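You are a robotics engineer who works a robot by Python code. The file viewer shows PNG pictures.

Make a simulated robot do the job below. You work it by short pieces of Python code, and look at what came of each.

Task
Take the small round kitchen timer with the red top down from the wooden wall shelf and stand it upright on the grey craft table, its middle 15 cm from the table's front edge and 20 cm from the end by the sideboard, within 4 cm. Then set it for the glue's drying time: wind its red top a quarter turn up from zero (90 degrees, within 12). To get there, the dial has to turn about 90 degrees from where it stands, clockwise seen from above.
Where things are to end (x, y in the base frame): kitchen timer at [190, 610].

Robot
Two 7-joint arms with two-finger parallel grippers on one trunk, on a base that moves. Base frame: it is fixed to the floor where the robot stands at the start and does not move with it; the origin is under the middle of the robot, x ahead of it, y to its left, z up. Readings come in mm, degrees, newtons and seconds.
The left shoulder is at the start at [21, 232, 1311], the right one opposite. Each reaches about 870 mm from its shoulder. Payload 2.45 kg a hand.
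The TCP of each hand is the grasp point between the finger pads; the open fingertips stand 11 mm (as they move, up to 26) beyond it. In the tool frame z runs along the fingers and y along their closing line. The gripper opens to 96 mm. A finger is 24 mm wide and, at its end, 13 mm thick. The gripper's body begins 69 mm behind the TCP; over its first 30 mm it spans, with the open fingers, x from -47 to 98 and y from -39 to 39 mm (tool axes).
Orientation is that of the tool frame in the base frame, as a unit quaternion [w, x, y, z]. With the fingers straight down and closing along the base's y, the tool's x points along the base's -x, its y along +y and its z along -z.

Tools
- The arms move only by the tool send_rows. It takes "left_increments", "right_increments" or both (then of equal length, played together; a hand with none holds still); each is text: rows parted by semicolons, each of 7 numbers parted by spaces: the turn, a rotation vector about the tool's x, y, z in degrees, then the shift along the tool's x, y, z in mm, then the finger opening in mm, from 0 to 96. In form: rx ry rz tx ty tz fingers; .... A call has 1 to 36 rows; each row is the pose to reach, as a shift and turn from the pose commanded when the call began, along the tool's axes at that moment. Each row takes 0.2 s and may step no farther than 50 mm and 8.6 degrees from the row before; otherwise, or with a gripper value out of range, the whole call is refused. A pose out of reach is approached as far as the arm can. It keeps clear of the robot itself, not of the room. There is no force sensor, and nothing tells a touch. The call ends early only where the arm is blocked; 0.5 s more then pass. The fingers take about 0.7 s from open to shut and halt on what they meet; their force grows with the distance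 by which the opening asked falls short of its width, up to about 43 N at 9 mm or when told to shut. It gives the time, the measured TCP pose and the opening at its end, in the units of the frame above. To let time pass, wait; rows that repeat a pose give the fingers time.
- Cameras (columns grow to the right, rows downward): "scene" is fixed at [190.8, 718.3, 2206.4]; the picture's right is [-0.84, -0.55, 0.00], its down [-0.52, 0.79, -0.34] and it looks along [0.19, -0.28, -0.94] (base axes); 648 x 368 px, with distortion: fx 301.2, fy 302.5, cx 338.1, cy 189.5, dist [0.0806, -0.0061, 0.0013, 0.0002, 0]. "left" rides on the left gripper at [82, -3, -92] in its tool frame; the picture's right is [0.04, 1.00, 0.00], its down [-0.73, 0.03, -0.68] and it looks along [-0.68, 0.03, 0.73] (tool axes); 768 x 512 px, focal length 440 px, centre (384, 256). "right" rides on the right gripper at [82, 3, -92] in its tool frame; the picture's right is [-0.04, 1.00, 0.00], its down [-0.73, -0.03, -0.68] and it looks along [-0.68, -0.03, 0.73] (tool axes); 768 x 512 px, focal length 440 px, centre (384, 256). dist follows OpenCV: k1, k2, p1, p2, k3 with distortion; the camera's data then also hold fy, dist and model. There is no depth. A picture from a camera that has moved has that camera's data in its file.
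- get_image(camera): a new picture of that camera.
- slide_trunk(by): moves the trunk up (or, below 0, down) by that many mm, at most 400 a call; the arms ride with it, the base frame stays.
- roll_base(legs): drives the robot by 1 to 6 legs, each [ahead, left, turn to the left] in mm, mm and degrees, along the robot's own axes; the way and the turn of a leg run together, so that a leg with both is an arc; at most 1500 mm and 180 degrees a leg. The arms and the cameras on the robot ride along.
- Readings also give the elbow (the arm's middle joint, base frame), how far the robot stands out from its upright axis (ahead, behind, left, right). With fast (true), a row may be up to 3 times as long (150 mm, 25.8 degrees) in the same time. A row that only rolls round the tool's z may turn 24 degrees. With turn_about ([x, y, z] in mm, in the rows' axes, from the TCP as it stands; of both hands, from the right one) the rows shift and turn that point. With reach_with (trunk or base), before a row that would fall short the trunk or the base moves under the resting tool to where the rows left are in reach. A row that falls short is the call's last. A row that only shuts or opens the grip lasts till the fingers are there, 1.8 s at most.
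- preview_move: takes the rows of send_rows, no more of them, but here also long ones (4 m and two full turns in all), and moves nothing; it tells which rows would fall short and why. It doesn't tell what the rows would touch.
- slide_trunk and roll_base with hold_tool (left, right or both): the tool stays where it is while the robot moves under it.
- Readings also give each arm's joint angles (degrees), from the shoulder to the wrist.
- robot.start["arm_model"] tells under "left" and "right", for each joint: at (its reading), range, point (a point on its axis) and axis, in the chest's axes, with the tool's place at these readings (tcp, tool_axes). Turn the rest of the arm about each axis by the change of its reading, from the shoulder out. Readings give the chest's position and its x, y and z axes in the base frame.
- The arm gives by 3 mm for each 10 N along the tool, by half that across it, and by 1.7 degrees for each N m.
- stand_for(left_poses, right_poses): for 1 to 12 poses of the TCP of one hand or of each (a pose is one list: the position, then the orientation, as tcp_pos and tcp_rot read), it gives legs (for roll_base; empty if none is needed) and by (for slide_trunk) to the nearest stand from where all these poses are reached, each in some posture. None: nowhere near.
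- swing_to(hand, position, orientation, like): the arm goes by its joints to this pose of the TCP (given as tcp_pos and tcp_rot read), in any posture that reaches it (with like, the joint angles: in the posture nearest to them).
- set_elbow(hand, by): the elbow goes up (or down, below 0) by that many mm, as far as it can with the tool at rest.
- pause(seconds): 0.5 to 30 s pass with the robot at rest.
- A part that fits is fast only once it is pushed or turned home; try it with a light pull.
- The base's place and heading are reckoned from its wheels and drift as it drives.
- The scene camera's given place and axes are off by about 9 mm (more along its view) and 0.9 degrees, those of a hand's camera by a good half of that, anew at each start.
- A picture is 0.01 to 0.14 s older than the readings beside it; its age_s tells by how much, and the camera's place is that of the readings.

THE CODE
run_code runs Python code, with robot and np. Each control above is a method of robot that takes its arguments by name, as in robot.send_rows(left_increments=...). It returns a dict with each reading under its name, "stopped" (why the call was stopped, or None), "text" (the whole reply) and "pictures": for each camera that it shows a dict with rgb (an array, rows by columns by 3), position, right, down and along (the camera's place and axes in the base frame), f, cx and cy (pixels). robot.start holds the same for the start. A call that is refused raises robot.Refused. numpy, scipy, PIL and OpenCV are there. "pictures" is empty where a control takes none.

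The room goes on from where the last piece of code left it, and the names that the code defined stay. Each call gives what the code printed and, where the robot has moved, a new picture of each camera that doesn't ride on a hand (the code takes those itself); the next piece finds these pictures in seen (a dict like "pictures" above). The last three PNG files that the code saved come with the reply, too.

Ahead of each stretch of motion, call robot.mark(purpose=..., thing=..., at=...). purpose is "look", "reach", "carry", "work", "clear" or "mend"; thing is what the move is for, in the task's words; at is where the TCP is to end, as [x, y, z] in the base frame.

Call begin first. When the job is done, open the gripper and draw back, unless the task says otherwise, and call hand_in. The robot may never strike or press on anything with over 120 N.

Request:
begin()

```text
The code runs in /workdir/runs/start0.
time: 0.0
left_tcp_pos: [343.6, 371.0, 1550.7]
left_tcp_rot: [0.0, -0.001, 1.0, -0.002]
left_grip_width: 95.9
left_joint angles: [-3.3, 146.4, 27.0, 73.1, 144.7, -115.2, 12.9]
left_elbow: [66.5, 412.2, 1605.1]
right_tcp_pos: [308.3, 64.0, 1470.2]
right_tcp_rot: [-0.001, 0.0, 1.0, -0.001]
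right_grip_width: 95.8
right_joint angles: [127.1, 2.6, -68.5, 79.2, -54.3, 115.1, -87.9]
right_elbow: [289.2, -219.3, 1524.4]
trunk travel left (down, up): [-478.0, 89.0]
robot x, y, heading: [2.3, 0.3, 0.1]
stands out: [390.0, 275.0, 492.0, 296.0]
chest position: [5.8, 3.8, 1310.0]
chest axes: [[1.0, 0.0, -0.0064], [0.0, 1.0, -0.0023], [0.0064, 0.0023, 1.0]]
at 0 s; pictures: scene
```

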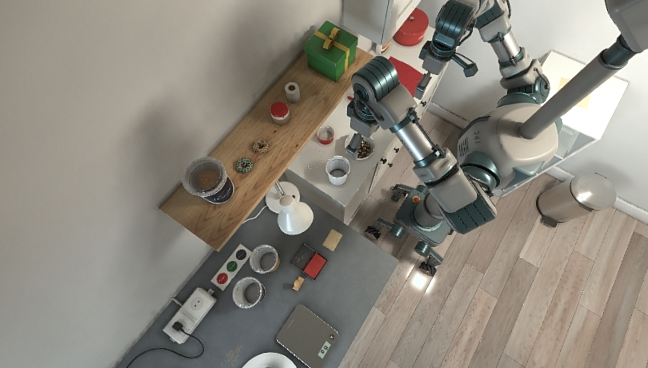

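```python
from PIL import Image
import cv2
print(robot.start.keys())
print(robot.start['text'] if 'text' in robot.start else '')
print(robot.start['arm_model'])
S=robot.start['pictures']['scene']
print({k:v for k,v in S.items() if k!='rgb'})
Image.fromarray(S['rgb']).resize((648*3,368*3),Image.LANCZOS).save('s0.png')
L=robot.get_image(camera='left'); R=robot.get_image(camera='right')
print(L.keys())
L=L['pictures']['left']; R=R['pictures']['right']
print({k:v for k,v in L.items() if k!='rgb'})
print({k:v for k,v in R.items() if k!='rgb'})
Image.fromarray(L['rgb']).save('l0.png'); Image.fromarray(R['rgb']).save('r0.png')
```

```text
dict_keys(['stopped', 'text', 'time', 'left_tcp_pos', 'left_tcp_rot', 'left_grip_width', 'left_joint angles', 'left_elbow', 'right_tcp_pos', 'right_tcp_rot', 'right_grip_width', 'right_joint angles', 'right_elbow', 'trunk travel left (down, up)', 'robot x, y, heading', 'stands out', 'chest position', 'chest axes', 'pictures', 'arm_model'])
time: 0.0
left_tcp_pos: [343.6, 371.0, 1550.7]
left_tcp_rot: [0.0, -0.001, 1.0, -0.002]
left_grip_width: 95.9
left_joint angles: [-3.3, 146.4, 27.0, 73.1, 144.7, -115.2, 12.9]
left_elbow: [66.5, 412.2, 1605.1]
right_tcp_pos: [308.3, 64.0, 1470.2]
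right_tcp_rot: [-0.001, 0.0, 1.0, -0.001]
right_grip_width: 95.8
right_joint angles: [127.1, 2.6, -68.5, 79.2, -54.3, 115.1, -87.9]
right_elbow: [289.2, -219.3, 1524.4]
trunk travel left (down, up): [-478.0, 89.0]
robot x, y, heading: [2.3, 0.3, 0.1]
stands out: [390.0, 275.0, 492.0, 296.0]
chest position: [5.8, 3.8, 1310.0]
chest axes: [[1.0, 0.0, -0.0064], [0.0, 1.0, -0.0023], [0.0064, 0.0023, 1.0]]
{'left': {'at': [-3.33, 146.36, 26.97, 73.14, 144.71, -115.23, 12.85], 'range': [[-66.0, 170.0], [-23.0, 147.0], [-147.0, 147.0], [2.0, 144.0], [-164.0, 164.0], [-115.0, 115.0], [-172.0, 172.0]], 'point': [[16.4, 158.4, 1.6], [16.4, 229.3, 1.8], [21.2, 286.2, 87.5], [59.8, 407.3, 293.6], [142.2, 406.2, 360.0], [331.4, 362.8, 453.4], [331.9, 363.0, 398.4]], 'axis': [[0.0, -1.0, -0.0023], [0.9985, 0.0001, -0.0554], [-0.0462, -0.552, -0.8326], [0.4255, 0.7432, -0.5163], [-0.8783, 0.2017, -0.4334], [-0.2213, -0.9752, -0.0053], [-0.009, -0.0034, 1.0]], 'slides': [False, False, False, False, False, False, False], 'tcp': [333.2, 363.5, 246.8], 'tool_axes': [[-1.0, -0.0011, -0.009], [-0.0012, 1.0, 0.0034], [0.009, 0.0034, -1.0]]}, 'right': {'at': [127.14, 2.64, -68.5, 79.22, -54.26, 115.1, -87.93], 'range': [[-66.0, 170.0], [-23.0, 147.0], [-147.0, 147.0], [2.0, 144.0], [-164.0, 164.0], [-115.0, 115.0], [-172.0, 172.0]], 'point': [[16.4, -164.5, 0.9], [16.4, -235.4, 0.7], [98.3, -240.3, 63.0], [283.4, -223.5, 218.1], [304.6, -138.6, 277.7], [296.8, 56.0, 369.8], [297.3, 56.2, 314.8]], 'axis': [[0.0, -1.0, -0.0023], [0.606, 0.0019, -0.7955], [0.7946, -0.0475, 0.6052], [-0.5772, -0.3679, 0.729], [-0.0361, 0.9034, 0.4273], [-0.9993, -0.036, -0.0083], [0.0081, 0.0036, -1.0]], 'slides': [False, False, False, False, False, False, False], 'tcp': [298.5, 56.7, 163.2], 'tool_axes': [[-1.0,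 0.0001, -0.0081], [0.0, 1.0, 0.0036], [0.0081, 0.0036, -1.0]]}}
{'position': array([ 190.8,  718.3, 2206.4]), 'right': array([-0.8357, -0.5492,  0.    ]), 'down': array([-0.5165,  0.786 , -0.3398]), 'along': array([ 0.1866, -0.2839, -0.9405]), 'f': 301.2, 'cx': 338.1, 'cy': 189.5, 'fy': 302.5, 'dist': array([ 0.0806, -0.0061,  0.0013,  0.0002,  0.    ]), 'model': 'radial', 'age_s': 0.04}
dict_keys(['stopped', 'text', 'taken', 'pictures'])
{'position': array([ 261.9,  368.3, 1644.1]), 'right': array([-4.060e-02,  9.992e-01,  1.000e-04]), 'down': array([0.7338, 0.0298, 0.6787]), 'along': array([ 0.6781,  0.0277, -0.7345]), 'f': 439.6, 'cx': 384.0, 'cy': 256.0, 'age_s': 0.025}
{'position': array([ 227.8,   67.6, 1561.7]), 'right': array([ 4.000e-02,  9.992e-01, -8.000e-04]), 'down': array([ 0.7338, -0.0288,  0.6787]), 'along': array([ 0.6781, -0.0278, -0.7344]), 'f': 439.6, 'cx': 384.0, 'cy': 256.0, 'age_s': 0.052}
at 0 s; pictures: s0.png, l0.png, r0.png
```

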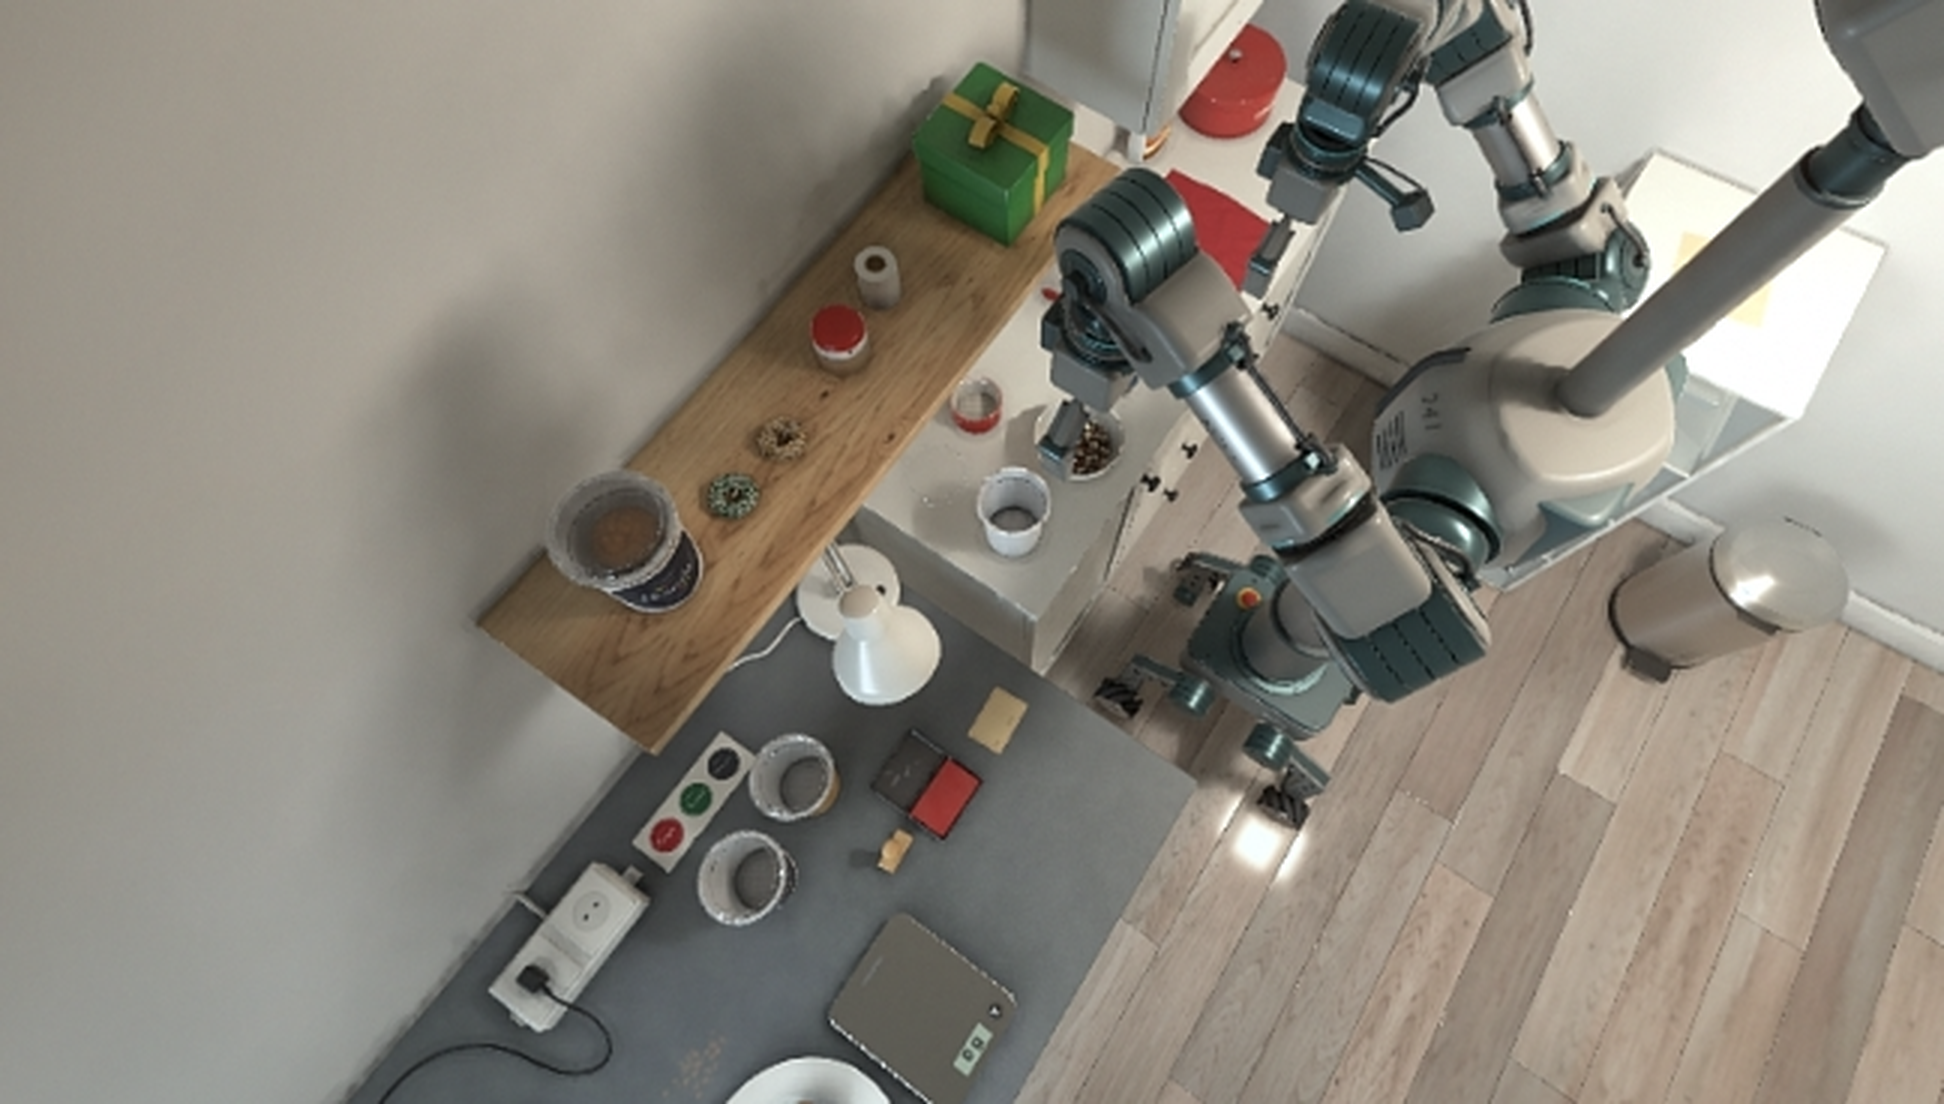

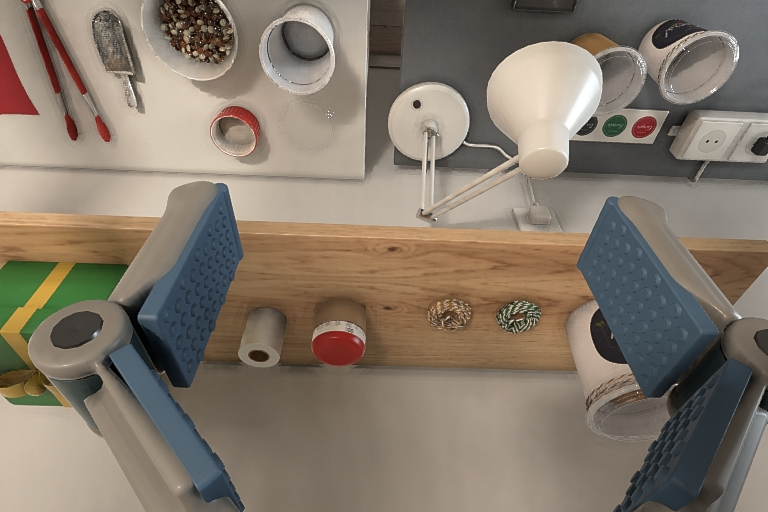

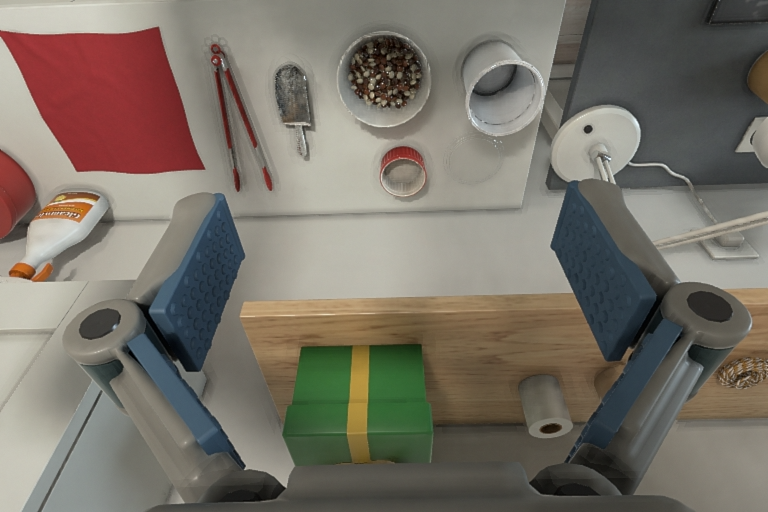

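```python
def ray(P,u,v):
    if 'dist' in P:
        K=np.array([[P['f'],0,P['cx']],[0,P['fy'],P['cy']],[0,0,1]])
        x,y=cv2.undistortPoints(np.array([[[u,v]]],float),K,np.array(P['dist']))[0,0]
    else:
        x=(u-P['cx'])/P['f']; y=(v-P['cy'])/P['f']
    d=x*np.array(P['right'])+y*np.array(P['down'])+np.array(P['along'])
    return np.array(P['position'],float), d/np.linalg.norm(d)
def proj(P,X):
    d=np.array(X,float)-P['position']
    x,y,z=d@P['right'],d@P['down'],d@P['along']
    x/=z;y/=z
    if 'dist' in P:
        k1,k2,p1,p2,k3=P['dist']; r2=x*x+y*y; g=1+k1*r2+k2*r2*r2
        x,y=x*g+2*p1*x*y+p2*(r2+2*x*x), y*g+p1*(r2+2*y*y)+2*p2*x*y
        return np.array([P['cx']+P['f']*x,P['cy']+P['fy']*y])
    return np.array([P['cx']+P['f']*x,P['cy']+P['f']*y])
def tri(*obs):
    A=np.zeros((3,3));b=np.zeros(3);rs=[]
    for P,u,v in obs:
        o,d=ray(P,u,v); M=np.eye(3)-np.outer(d,d); A+=M;b+=M@o; rs.append((o,M))
    X=np.linalg.solve(A,b)
    return X.round(1),[round(float(np.linalg.norm(M@(X-o))),1) for o,M in rs]
def onz(P,u,v,z):
    o,d=ray(P,u,v); return (o+d*(z-o[2])/d[2]).round(1)
def crop(P,box,s,name):
    im=Image.fromarray(P['rgb']).crop(box); im.resize((im.width*s,im.height*s),Image.BICUBIC).save(name)
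crop(S,(250,70,314,134),14,'a.png'); crop(L,(290,280,390,380),10,'b.png')
print('timer top',tri((S,279.3,109.3),(L,338,348)))
print('roll top',tri((S,292,87.5),(L,259,355),(R,550,428)))
print('twine1',tri((S,260.3,146),(L,450,314),(R,744,374)))
print('twine2',tri((S,244,165),(L,519,316)))
print('lampbase dot',tri((S,293.7,196.7),(L,417,104),(R,588,129)))
print('red ramekin',tri((S,325.3,133),(L,234,135),(R,403,177)))
print('green btn',tri((S,232,266.3),(L,615,126)))
```

```text
timer top (array([ 677.7,  332.5, 1350.1]), [0.9, 0.9])
roll top (array([ 704.4,  233.7, 1337.2]), [3.7, 6.6, 3.8])
twine1 (array([ 679.6,  460.2, 1289.9]), [4.3, 7.6, 4.6])
twine2 (array([ 668.8,  545.7, 1305.9]), [2.8, 2.8])
lampbase dot (array([637.5, 444.6, 778.5]), [3.9, 6.2, 3.1])
red ramekin (array([687.5,  86.1, 842. ]), [1.9, 2.5, 1.4])
green btn (array([664.7, 861. , 796.5]), [4.0, 4.0])
at 0 s; pictures: a.png, b.png
```

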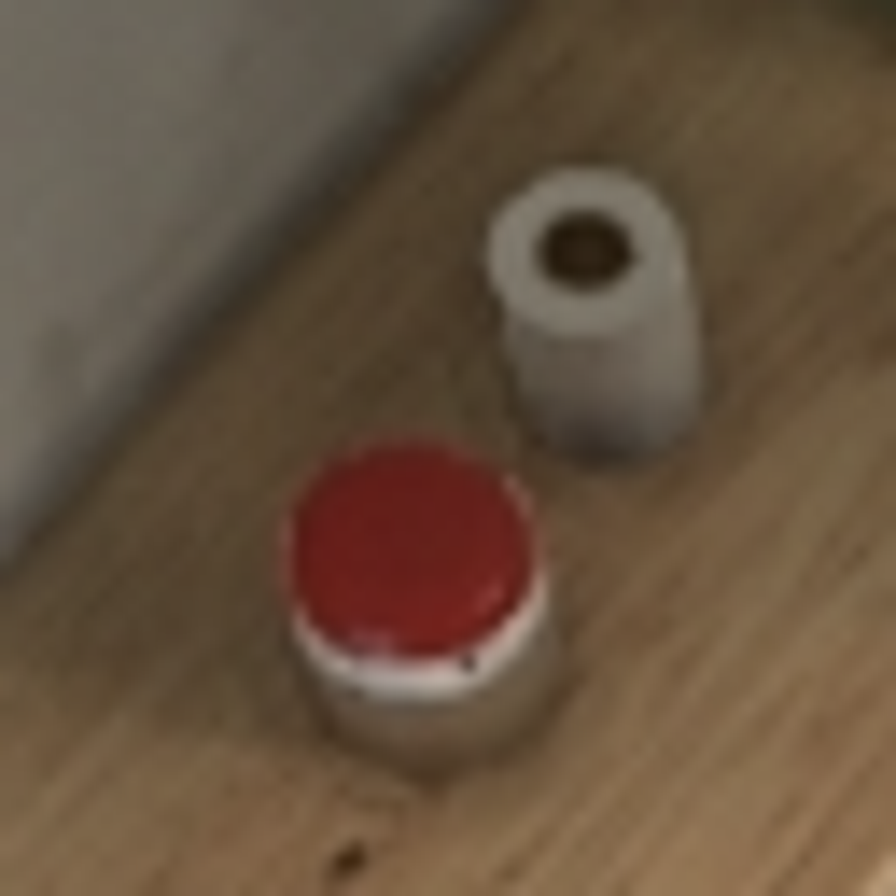

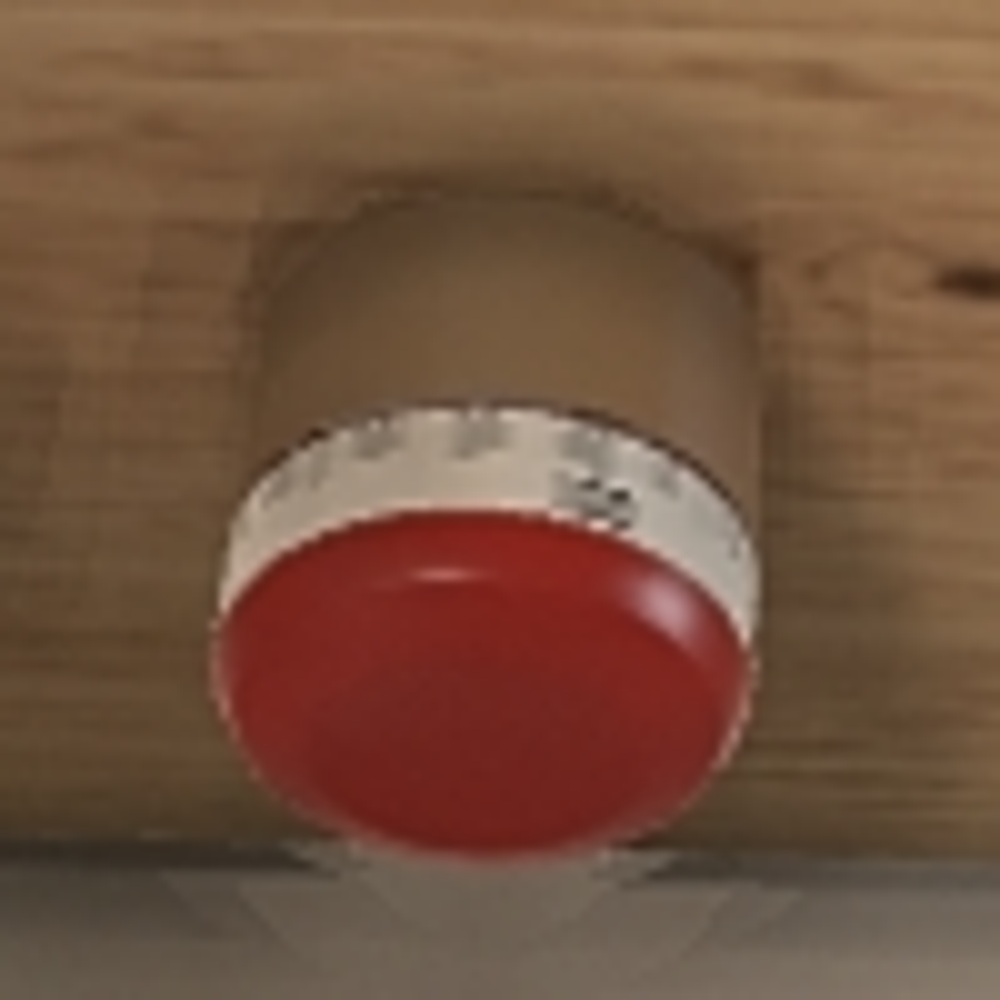

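```python
print('lamp cap',tri((S,286.5,201),(L,544,163)))
print('knot shelf',tri((S,297,146),(L,394,250)))
print('knot2 shelf',tri((S,274.7,131.7),(L,388,308)))
print('shelf corner right-front top',tri((S,373,56.5),(R,240,316)))
print('bucket rim',tri((S,338,167.5),(L,297,58),(R,506,98)))
for z in (760,780):
    print(z,'table corner',onz(S,399,260,z),'front edge pt',onz(S,338,366,z),'end pt',onz(S,345,224,z), 'back corner L',onz(L,394,165,z), onz(R,548,186,z))
    print(' target px',proj(S,[190,610,z]))
    print(' pad',onz(S,327,249,z),onz(S,313,280,z),onz(S,327,260,z),'scale',onz(S,339,334,z),onz(S,301,304,z))
print('table back corner',tri((L,394,165),(R,548,186)))
for z in (1275,1285,1295):
    print(z,'shelf front',onz(L,390,238,z),onz(L,560,243,z),'back',onz(L,400,367,z),onz(S,218,251,z),onz(S,159,208,z),'timer foot',onz(L,340,298.5,z))
crop(S,(260,170,420,330),6,'a.png')
crop(S,(330,0,500,170),6,'b.png')
```

```text
lamp cap (array([ 509.1,  553.5, 1220.8]), [2.1, 2.1])
knot shelf (array([ 571.3,  391.2, 1299.6]), [0.4, 0.4])
knot2 shelf (array([ 666.7,  389. , 1298.5]), [0.8, 0.8])
shelf corner right-front top (array([ 559.8,  -86.8, 1281. ]), [2.6, 2.6])
bucket rim (array([508.2, 239.2, 917.8]), [1.7, 2.2, 0.7])
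760 table corner [ 48.4 416.8 760. ] front edge pt [ 55.1 925.8 760. ] end pt [351.3 412.6 760. ] back corner L [792.6 413.  760. ] [775.9 400.1 760. ]
 target px [351.23103402 278.68762969]
 pad [357.5 560.7 760. ] [333.2 710.8 760. ] [329.2 602.6 760. ] scale [114.7 827.3 760. ] [320.  821.8 760. ]
780 table corner [ 50.4 420.9 780. ] front edge pt [ 57.  922.9 780. ] end pt [349.1 416.8 780. ] back corner L [780.6 412.  780. ] [762.2 391.8 780. ]
 target px [351.41038666 278.39600474]
 pad [355.2 562.9 780. ] [331.2 710.9 780. ] [327.3 604.2 780. ] scale [115.7 825.8 780. ] [318.2 820.3 780. ]
table back corner (array([808.7, 415.9, 722.1]), [5.8, 5.8])
1275 shelf front [ 575.4  387.7 1275. ] [ 575.   577.1 1275. ] back [ 826.8  415.2 1275. ] [ 570.8  800.3 1275. ] [ 811.5  796.6 1275. ] timer foot [ 677.5  330.  1275. ]
1285 shelf front [ 566.9  387.2 1285. ] [ 566.6  571.5 1285. ] back [ 811.5  414.  1285. ] [ 566.7  799.5 1285. ] [ 804.9  795.7 1285. ] timer foot [ 666.2  331.  1285. ]
1295 shelf front [ 558.4  386.7 1295. ] [ 558.1  565.8 1295. ] back [ 796.2  412.7 1295. ] [ 562.6  798.6 1295. ] [ 798.2  794.9 1295. ] timer foot [ 655.   332.1 1295. ]
at 0 s; pictures: a.png, b.png
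```

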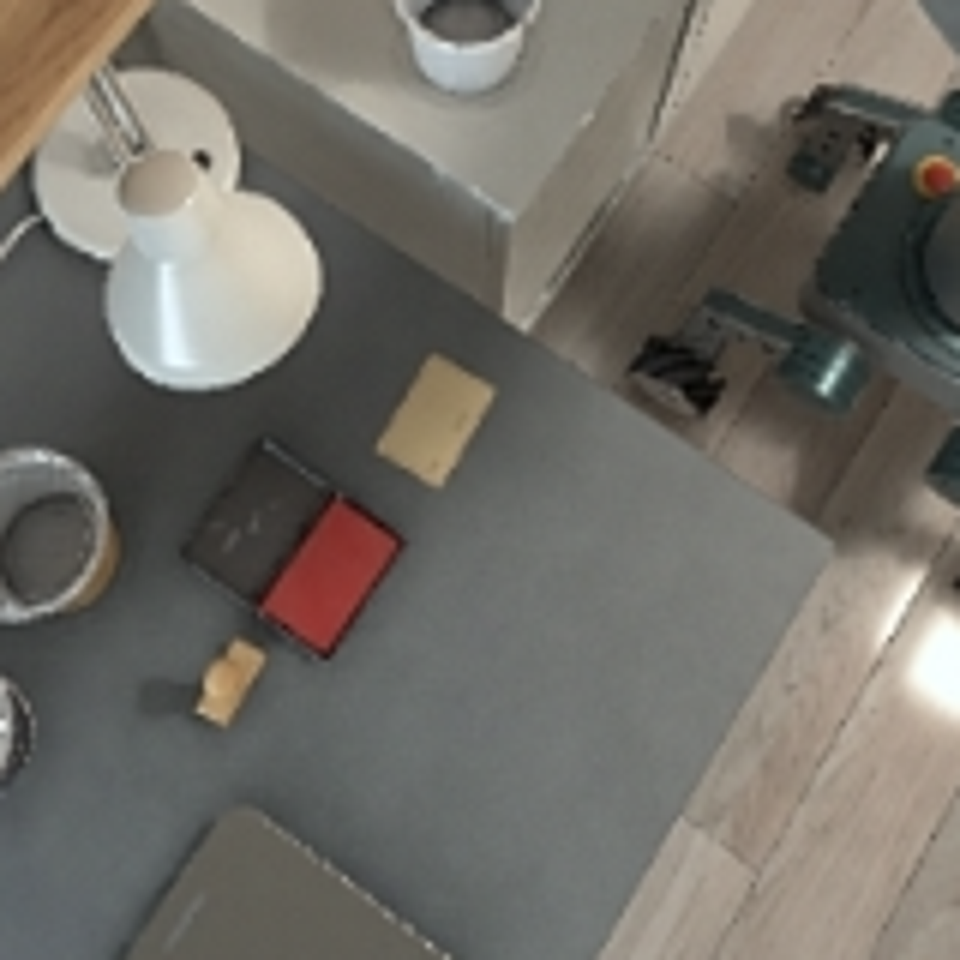

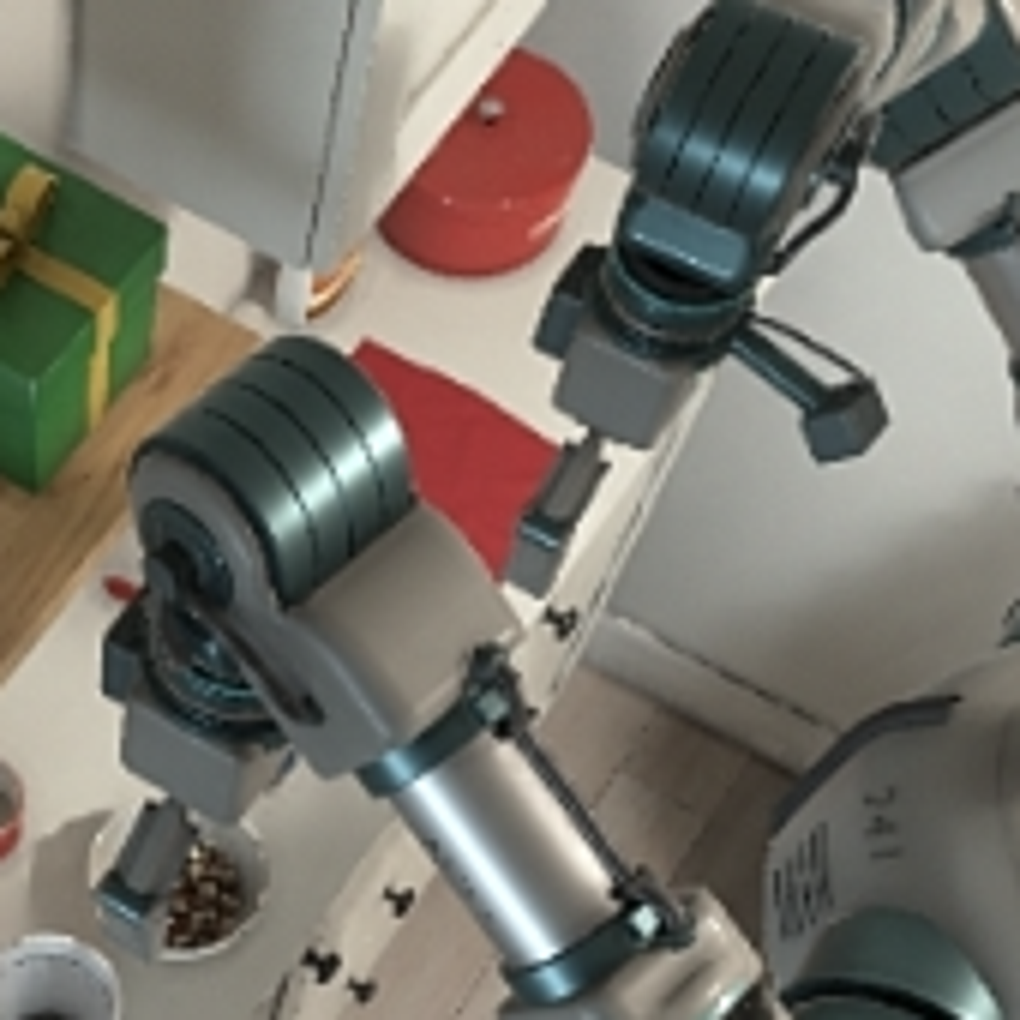

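```python
from scipy.spatial.transform import Rotation as Rot, Slerp
from scipy.interpolate import CubicSpline
def q2R(q): return Rot.from_quat([q[1],q[2],q[3],q[0]])
def R2q(R): x,y,z,w=R.as_quat(); return [float(w),float(x),float(y),float(z)]
DOWN=Rot.from_matrix(np.diag([-1.,1,-1]))
def ori(lean=0,yaw=0):  # lean: fingers lean forward from the vertical; yaw about base z
    return Rot.from_euler('z',yaw,degrees=True)*Rot.from_euler('y',-lean,degrees=True)*DOWN
cmd={'left':(np.array(robot.start['left_tcp_pos']),q2R(robot.start['left_tcp_rot'])),
     'right':(np.array(robot.start['right_tcp_pos']),q2R(robot.start['right_tcp_rot']))}
def rows(hand,poses):
    p0,R0=cmd[hand]; out=[]
    for p,R,g in poses:
        rv=(R0.inv()*R).as_rotvec(degrees=True); t=R0.inv().apply(np.array(p,float)-p0)
        out.append(' '.join('%.2f'%v for v in [*rv,*t,g]))
    return '; '.join(out)
def path(hand,wps,g0,n,ease=True):
    # wps: list of (p,R,g); smooth curve through them, n rows
    p0,R0=cmd[hand]
    P=np.array([p0]+[w[0] for w in wps],float); Rs=Rot.concatenate([R0]+[w[1] for w in wps]); G=[g0]+[w[2] for w in wps]
    d=[max(np.linalg.norm(P[i+1]-P[i]),np.degrees((Rs[i].inv()*Rs[i+1]).magnitude())*4,1e-3) for i in range(len(P)-1)]
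    s=np.r_[0,np.cumsum(d)]; s/=s[-1]
    cs=CubicSpline(s,P,bc_type='natural'); sl=Slerp(s,Rs)
    u=np.arange(1,n+1)/n
    if ease: u=0.35*u+0.65*(0.5-0.5*np.cos(np.pi*u))
    u=np.clip(u,0,1)
    return [(cs(x),sl(x),float(np.interp(x,s,G))) for x in u]
def show(r):
    for k in ('stopped','time','left_tcp_pos','left_tcp_rot','left_grip_width','left_joint angles','left_elbow','chest position','trunk travel left (down, up)'):
        print(k,r.get(k))
def go(hand,poses,**kw):
    r=robot.send_rows(**{hand+'_increments':rows(hand,poses)},**kw)
    cmd[hand]=(np.array(poses[-1][0],float),poses[-1][1]); show(r); return r
T=np.array([681,332,1328.])
for lean in (0,15,30,40):
    Rg=ori(lean); pre=T-Rg.apply([0,0,100])
    pp=path('left',[(pre,Rg,90)],96,10)+[(T-Rg.apply([0,0,k]),Rg,86) for k in (66,33,0)]
    print(lean,robot.preview_move(left_increments=rows('left',pp))['text'])
```

```text
0 left hand would fall short: row 5, 6, 7, 8, 9, 10, 11, 12, 13 (row 5: joint 2, 6 at its end (1 is at the shoulder); short by 49.0 mm and 0.0 degrees; no clear posture reaches the last pose from here; it does with the base 100.0 mm ahead and 0.0 to the left; it does with the tool turned by [0.0, -30.0, 0.0] degrees about the base axes; with reach_with the robot looks for a place from which the rows are in reach)
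15 left hand would fall short: row 7, 8, 9, 10, 11, 12, 13 (row 7: joint 2, 6 at its end (1 is at the shoulder); short by 16.0 mm and 1.0 degrees; another posture of the arm reaches the last pose; with reach_with the robot looks for a place from which the rows are in reach)
30 every row is in reach
40 every row is in reach
at 0 s; pictures: scene
```

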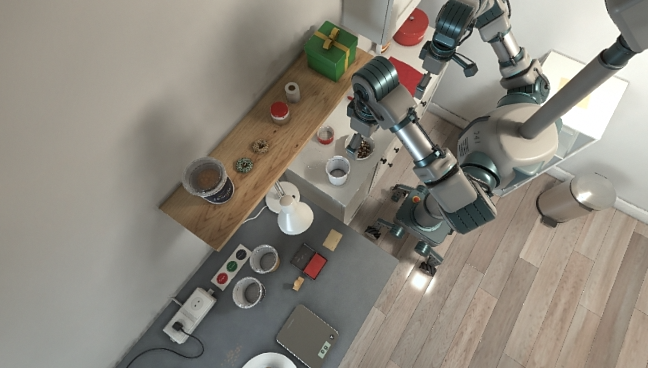

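```python
Rg=ori(30); pre=T-Rg.apply([0,0,100])
base=[(pre,Rg,90),(T,Rg,86),(T+[-10,0,40],Rg,50),([480,350,1370],Rg,50)]
for yaw in (0,30,60):
    Rp=ori(30,yaw)
    seq=base+[([280,500,1200],ori(30,yaw/2),50),([190,610,900],Rp,50),([190,610,790],Rp,50)]
    print(yaw,robot.preview_move(left_increments=rows('left',seq))['text'])
    for y0 in (0,45,90,135,180):
        s2=seq+[([190,610,815],ori(0,(yaw+y0)/2),90),([190,610,815],ori(0,y0),90),([190,610,815],ori(0,y0-45),50),([190,610,815],ori(0,y0-90),50)]
        print('   ',y0,robot.preview_move(left_increments=rows('left',s2))['text'])
```

```text
0 every row is in reach
    0 every row is in reach
    45 every row is in reach
    90 every row is in reach
    135 every row is in reach
    180 every row is in reach
30 every row is in reach
    0 every row is in reach
    45 every row is in reach
    90 every row is in reach
    135 every row is in reach
    180 every row is in reach
60 every row is in reach
    0 every row is in reach
    45 every row is in reach
    90 every row is in reach
    135 every row is in reach
    180 every row is in reach
at 0 s; pictures: scene
```

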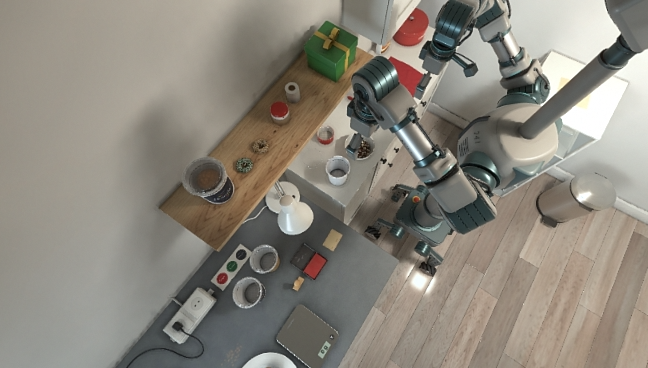

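```python
robot.mark(purpose='reach',thing='kitchen timer',at=T.tolist())
r=go('left',path('left',[(pre,Rg,88)],96,11))
L1=robot.get_image(camera='left')['pictures']['left']; Image.fromarray(L1['rgb']).save('l1.png')
R1=robot.get_image(camera='right')['pictures']['right']; Image.fromarray(R1['rgb']).save('r1.png')
print({k:v for k,v in L1.items() if k!='rgb'})
```

```text
stopped None
time 3.5
left_tcp_pos [628.4, 330.1, 1417.6]
left_tcp_rot [0.26, 0.001, 0.966, 0.001]
left_grip_width 88.5
left_joint angles [-41.2, 143.3, 53.9, 67.4, 113.8, -73.8, 22.4]
left_elbow [222.4, 418.5, 1519.4]
chest position [6.4, 1.5, 1311.3]
trunk travel left (down, up) [-478.0, 89.0]
{'position': array([ 512.3,  326.4, 1456. ]), 'right': array([-0.0337,  0.9993, -0.0177]), 'down': array([0.293 , 0.0268, 0.9557]), 'along': array([ 0.9556,  0.0271, -0.2936]), 'f': 439.6, 'cx': 384.0, 'cy': 256.0, 'age_s': 0.045}
at 3 s; pictures: scene, l1.png, r1.png
```

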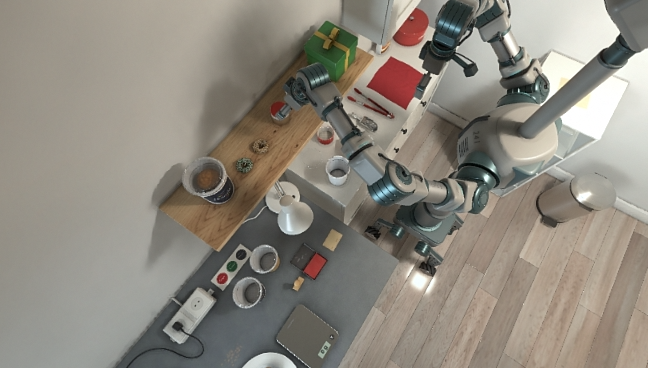

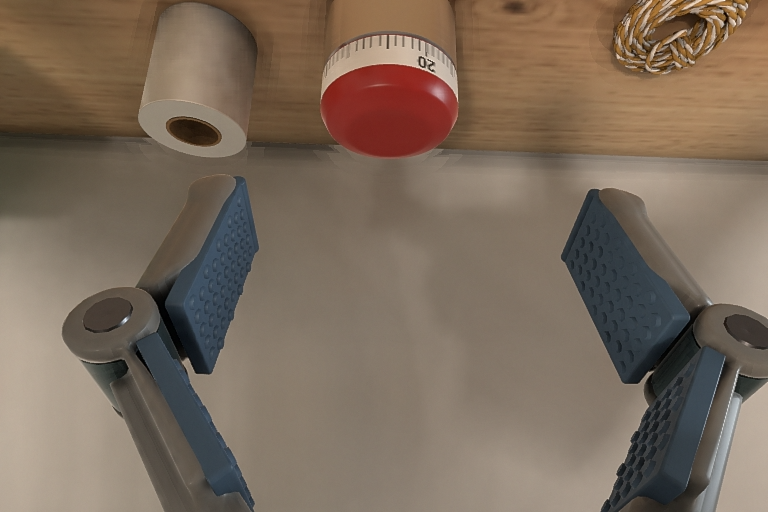

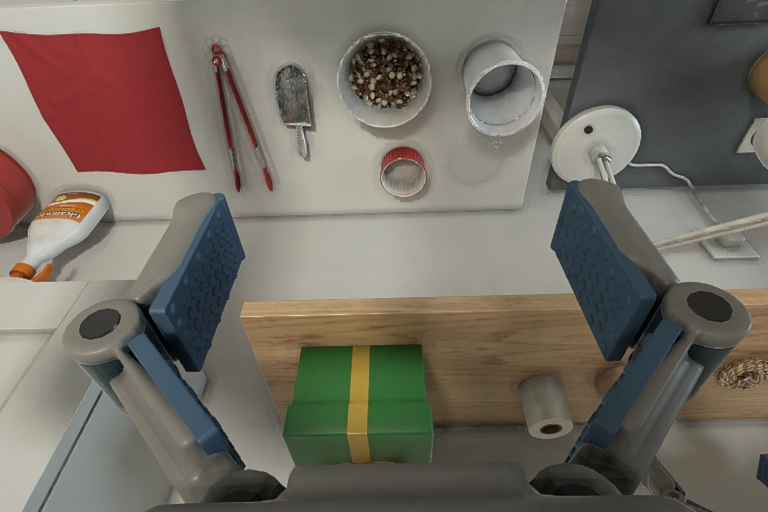

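```python
crop(L1,(300,0,480,170),6,'a.png')
print('20',tri((L,349.5,330.3),(L1,426.5,63)))
print('knot2',tri((L,388,308.3),(L1,515,7)))
print('roll',tri((L,259,355.5),(L1,193.5,131.5)))
def redmask(P,box):
    a=P['rgb'].astype(int); m=(a[...,0]>1.75*a[...,1])&(a[...,0]>1.75*a[...,2])&(a[...,0]>50)
    mm=np.zeros_like(m); mm[box[1]:box[3],box[0]:box[2]]=m[box[1]:box[3],box[0]:box[2]]
    cs,_=cv2.findContours(mm.astype(np.uint8),cv2.RETR_EXTERNAL,cv2.CHAIN_APPROX_NONE)
    c=max(cs,key=cv2.contourArea); return cv2.convexHull(c)[:,0,:],c[:,0,:]
for P,b in ((L,(300,320,380,380)),(L1,(300,50,480,170))):
    h,c=redmask(P,b); print(c.min(0),c.max(0))
```

```text
20 (array([ 643.6,  345.3, 1346.3]), [3.5, 3.5])
knot2 (array([ 665.9,  388.2, 1294.9]), [3.4, 3.4])
roll (array([ 708.9,  236.5, 1336.6]), [3.4, 3.4])
[312 331] [364 365]
[321  64] [456 156]
at 3 s; pictures: a.png
```

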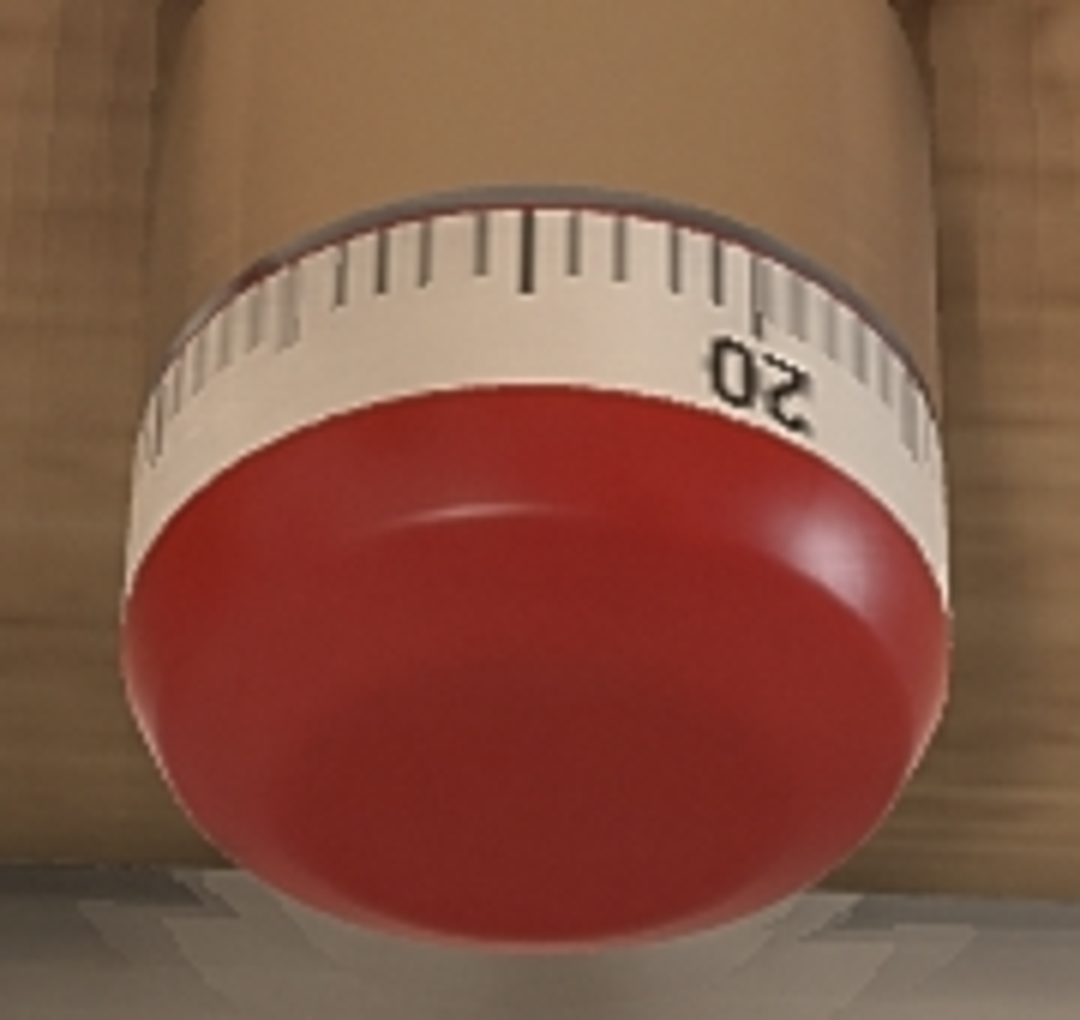

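```python
from scipy.optimize import least_squares
def cp(pts,off,s): return [(off[0]+x/s-0.5,off[1]+y/s-0.5) for x,y in pts]
obs=[(L1,0,cp([(540,208),(400,224),(290,266),(200,338),(150,410),(700,236),(800,284),(880,352),(930,430)],(300,0),6)),
     (L1,1,cp([(540,384),(400,400),(300,434),(200,502),(140,580),(700,410),(800,452),(880,515),(940,600)],(300,0),6)),
     (L,0,cp([(490,408),(380,420),(300,457),(240,520),(600,425),(700,480),(750,560)],(290,280),10)),
     (L,1,cp([(490,510),(380,520),(300,550),(230,610),(600,528),(700,585),(745,645)],(290,280),10)),
     (L,2,cp([(490,190),(380,200),(300,237),(600,200),(700,240)],(290,280),10))]
def adj(P,e):
    Q=dict(P); M=np.array([P['right'],P['down'],P['along']]).T
    M2=M@Rot.from_rotvec(e[3:6],degrees=True).as_matrix()
    Q['position']=np.array(P['position'])+M@e[:3]; Q['right'],Q['down'],Q['along']=M2.T; return Q
th=np.radians(np.arange(0,360,0.5))
def projN(P,X):
    d=X-P['position']; z=d@P['along']; return np.c_[P['cx']+P['f']*(d@P['right'])/z,P['cy']+P['f']*(d@P['down'])/z]
def circ(P,c,r,z): return projN(P,np.c_[c[0]+r*np.cos(th),c[1]+r*np.sin(th),np.full_like(th,z)])
def dist2(poly,pt):
    a=poly; b=np.roll(poly,-1,0); ab=b-a; t=np.clip(((pt-a)*ab).sum(1)/(ab*ab).sum(1),0,1); q=a+t[:,None]*ab
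    d=np.linalg.norm(q-pt,axis=1); i=d.argmin(); return d[i]*np.sign(ab[i,0]*(pt-a[i])[1]-ab[i,1]*(pt-a[i])[0])
pairs=[((L,349.5,330.3),(L1,426.5,63)),((L,388,308.3),(L1,515,7)),((L,259,355.5),(L1,193.5,131.5))]
def res(x):
    c=x[:2]; r=x[2]; zs=x[3:6]; e=x[6:12]; out=[]
    for P,k,pts in obs:
        pl=circ(adj(P,e),c,r,zs[k]); out+=[dist2(pl,np.array(p))/0.7 for p in pts]
    for i,pr in enumerate(pairs):
        for P,u,v in pr: out+=list((proj(adj(P,e),x[12+3*i:15+3*i])-[u,v])/0.8)
    out+=list(e[:3]/3)+list(e[3:]/0.35)
    return np.array(out)
x0=np.r_[680,332,30,1333,1346,1295,np.zeros(6),644,345,1346,666,388,1295,709,236,1336]
f=least_squares(res,x0); print(f.x.round(1),np.abs(f.fun).max(),f.cost)
```

```text
[ 6.8990e+02  3.3280e+02  3.1000e+01  1.3142e+03  1.3288e+03  1.2790e+03
 -1.0000e-01 -3.0000e-01  5.1000e+00  8.0000e-01  1.0000e-01  1.0000e-01
  6.5860e+02  3.4640e+02  1.3279e+03  6.7520e+02  3.9090e+02  1.2791e+03
  6.9970e+02  2.4110e+02  1.3358e+03] 2.2851537186335413 11.127762646875281
at 3 s; pictures: none, as the robot has not moved
```

```python
np.set_printoptions(suppress=True,linewidth=160)
crop(S,(225,95,335,205),9,'a.png'); crop(R,(500,280,768,450),4,'b.png'); crop(L,(200,200,560,380),3,'c.png')
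```

```text
at 3 s; pictures: a.png, b.png, c.png
```

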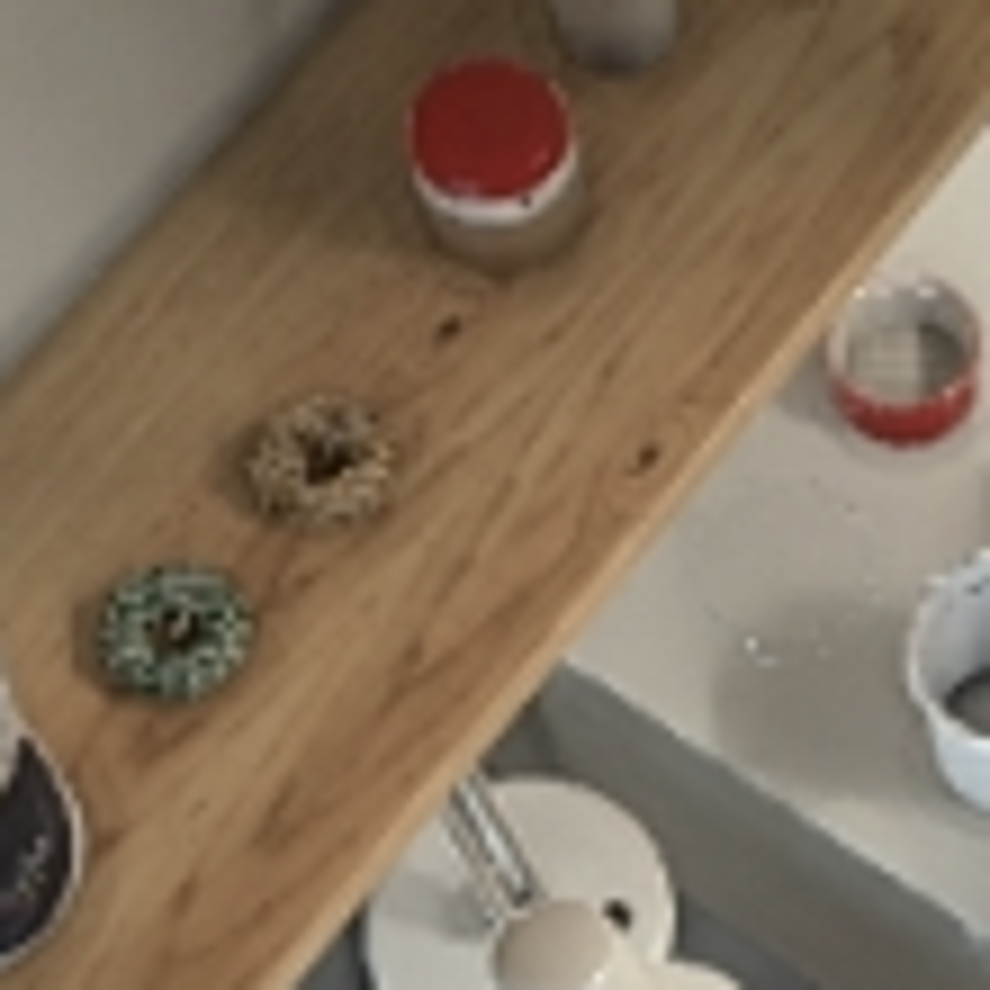

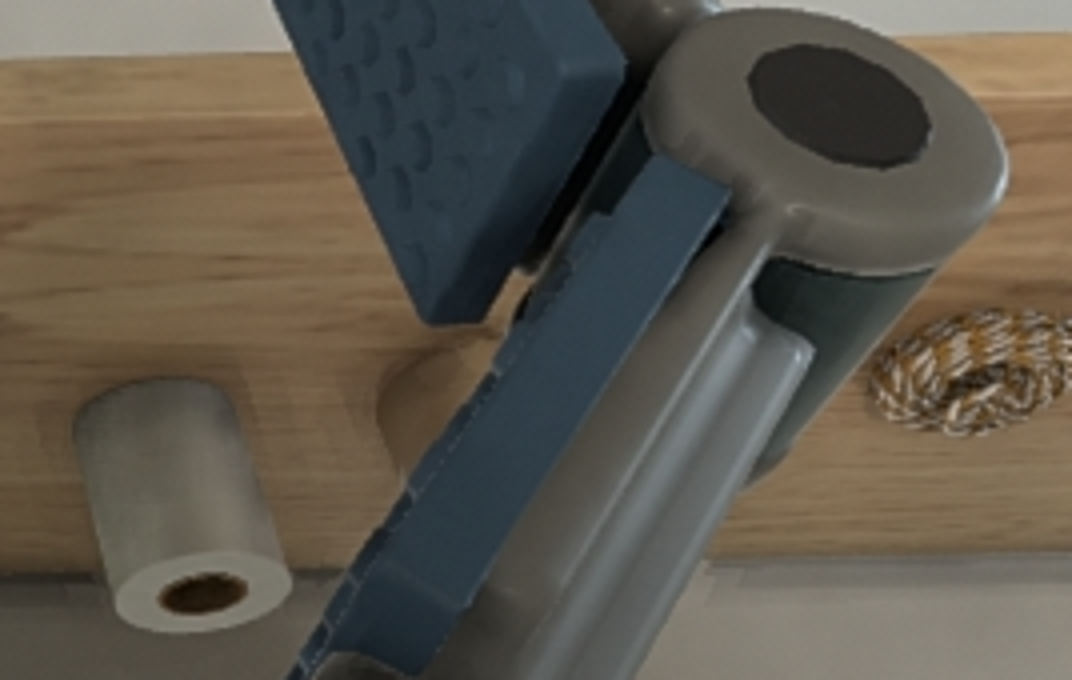

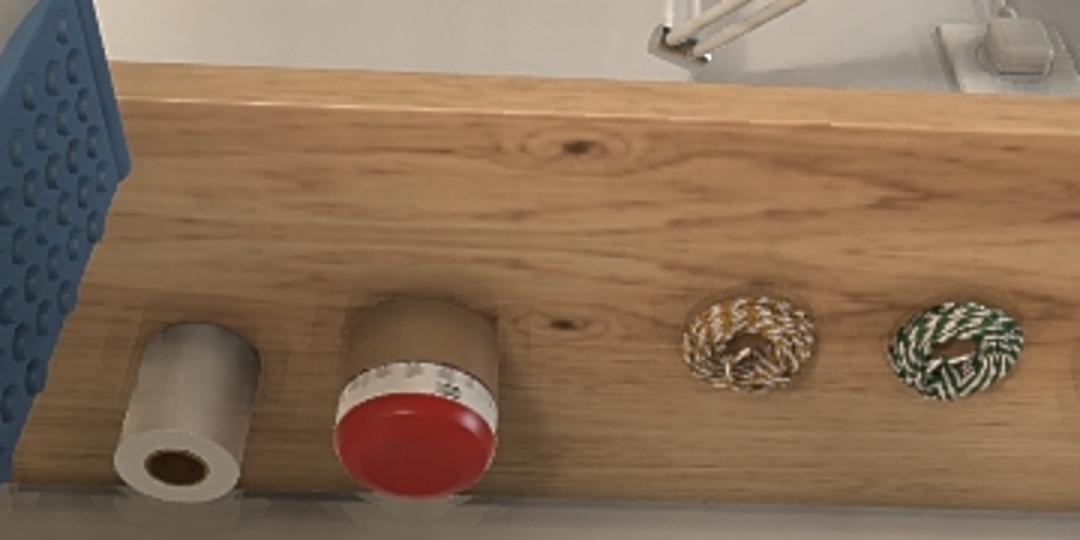

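```python
def c1(x,y,off,s): return (off[0]+x/s-0.5,off[1]+y/s-0.5)
cams={'S':(S,0),'L':(L,1),'L1':(L1,1),'R':(R,2)}
pts={
 'n20':[('L',*c1(449,390,(200,200),3)),('L1',*c1(760,380,(300,0),6)),('S',*c1(526,201,(225,95),9))],
 'knot2':[('L',*c1(565,324,(200,200),3)),('L1',514.5,7),('S',*c1(449,328,(225,95),9))],
 'knot1':[('L',*c1(576,148,(200,200),3)),('S',*c1(648,457,(225,95),9))],
 'roll':[('L',*c1(176,466,(200,200),3)),('L1',193.5,131),('R',*c1(204,593,(500,280),4)),('S',*c1(585,250,(250,70),14))],
 'lampdot':[('L',416.5,103.5),('R',588,129),('S',*c1(618,912,(225,95),9))],
 'tabback':[('L',393.5,165),('R',547.5,187)],
 'sideb':[('L',364,179),('R',522,208)],
 'lampcap':[('S',286.3,200.3),('L',544,163)],
 'ramekin':[('S',*c1(903,345,(225,95),9)),('L',233.5,135),('R',403,178)],
 'tong':[('L',106,141),('R',270,190)],
}
names=list(pts)
def res2(x,verbose=False):
    c=x[:2]; r=x[2]; zs=x[3:6]; E=x[6:24].reshape(3,6); X=x[24:].reshape(-1,3); out=[]
    A={k:adj(P,E[i]) for k,(P,i) in cams.items()}
    for P,k,pp in obs:
        pl=circ(adj(P,E[1]),c,r,zs[k]); out+=[dist2(pl,np.array(p))/1.0 for p in pp]
    for i,n in enumerate(names):
        for k,u,v in pts[n]:
            d=(proj(A[k],X[i])-[u,v]); out+=list(d/(0.5 if k=='S' else 1.0))
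            if verbose: print(n,k,d.round(1))
    out+=[(X[1,2]-zs[2])/1,(X[2,2]-zs[2])/1]
    # table corner known from the task
    pc=onz(A['S'],398.6,260.5,760); 
    o,d=ray(A['S'],398.6,260.5); pc=o+d*(X[5,2]-o[2])/d[2]; out+=[(pc[0]-40)/6,(pc[1]-410)/6]
    out+=list(E[0,:3]/[5,5,8])+list(E[0,3:]/0.55)
    for i in (1,2): out+=list(E[i,:3]/3)+list(E[i,3:]/0.33)
    return np.array(out)
X0=[tri(*[(cams[k][0],u,v) for k,u,v in pts[n]])[0] for n in names]
x0=np.r_[685,332,30,1325,1340,1290,np.zeros(18),np.ravel(X0)]
f=least_squares(res2,x0); print(f.x[:6].round(1)); print(f.x[6:24].reshape(3,6).round(2)); print(f.cost)
for n,X in zip(names,f.x[24:].reshape(-1,3)): print(n,X.round(1))
cov=np.linalg.inv(f.jac.T@f.jac); print(np.sqrt(np.diag(cov))[:6].round(1))
_=res2(f.x,True)
```

```text
[ 691.2  329.7   30.5 1316.8 1331.1 1282.4]
[[-1.69  0.31 -6.79 -0.12  0.21 -0.88]
 [-2.54 -0.22  8.5   0.39 -0.   -0.02]
 [ 1.06  0.1  -2.21  0.06  0.13  0.25]]
16.672929948644516
n20 [ 662.3  343.2 1328.4]
knot2 [ 676.9  386.5 1282.3]
knot1 [ 580.4  386.9 1282.4]
roll [ 708.2  235.9 1333.4]
lampdot [632.5 444.6 783.8]
tabback [790.6 410.  747.5]
sideb [799.2 343.1 804.1]
lampcap [ 511.6  552.8 1209.5]
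ramekin [685.3  88.8 844.5]
tong [ 716.3 -177.3  825.7]
[3.8 2.5 0.6 3.6 3.4 3.7]
n20 L [ 0.3 -0.1]
n20 L1 [-0.1  0. ]
n20 S [ 0.1 -0.1]
knot2 L [-0.7  0.3]
knot2 L1 [ 0.2 -0. ]
knot2 S [-0.1  0.1]
knot1 L [ 0.1 -0.1]
knot1 S [ 0.  -0.1]
roll L [ 0.3 -0.1]
roll L1 [-0.2 -0.2]
roll R [0.1 0.4]
roll S [-0.3 -0. ]
lampdot L [-0.6  0.8]
lampdot R [ 0.2 -0.2]
lampdot S [0.1 0.4]
tabback L [ 0.4 -1.2]
tabback R [-0.3  1.2]
sideb L [-0.1  0.3]
sideb R [ 0.1 -0.3]
lampcap S [0.1 0.1]
lampcap L [-0.1  0.1]
ramekin S [ 0.2 -0.2]
ramekin L [0.2 1.2]
ramekin R [ 0.1 -1.1]
tong L [ 0. -0.]
tong R [-0.  0.]
at 3 s; pictures: none, as the robot has not moved
```

```python
T=np.array([690,331,1315.])
robot.mark(purpose='reach',thing='kitchen timer',at=T.tolist())
r=go('left',path('left',[(T-Rg.apply([0,0,42]),Rg,84)],88,4))
L2=robot.get_image(camera='left')['pictures']['left']; Image.fromarray(L2['rgb']).save('l2.png')
print({k:v for k,v in L2.items() if k!='rgb'})
def overlay(P,c,r,zs,name,e=None,s=2):
    im=cv2.resize(P['rgb'],None,fx=s,fy=s,interpolation=cv2.INTER_CUBIC).copy()
    Q=adj(P,e) if e is not None else P
    for z in zs:
        pl=(circ(Q,c,r,z)+0.5)*s-0.5
        for p in pl[::6]: cv2.circle(im,(int(round(p[0])),int(round(p[1]))),1,(0,255,0),-1)
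    Image.fromarray(im).save(name)
overlay(L2,f.x[:2],f.x[2],f.x[3:6],'o.png',f.x[12:18])
```

```text
stopped None
time 4.8
left_tcp_pos [668.4, 329.0, 1354.5]
left_tcp_rot [0.259, 0.0, 0.966, 0.002]
left_grip_width 84.4
left_joint angles [-48.6, 144.8, 52.7, 64.8, 112.6, -67.0, 21.8]
left_elbow [252.0, 409.6, 1494.8]
chest position [6.8, 1.6, 1311.3]
trunk travel left (down, up) [-478.0, 89.0]
{'position': array([ 550.2,  326.2, 1394.2]), 'right': array([-0.0336,  0.9993, -0.0179]), 'down': array([0.2954, 0.027 , 0.9549]), 'along': array([ 0.9548,  0.0268, -0.2961]), 'f': 439.6, 'cx': 384.0, 'cy': 256.0, 'age_s': 0.048}
at 5 s; pictures: scene, l2.png, o.png
```

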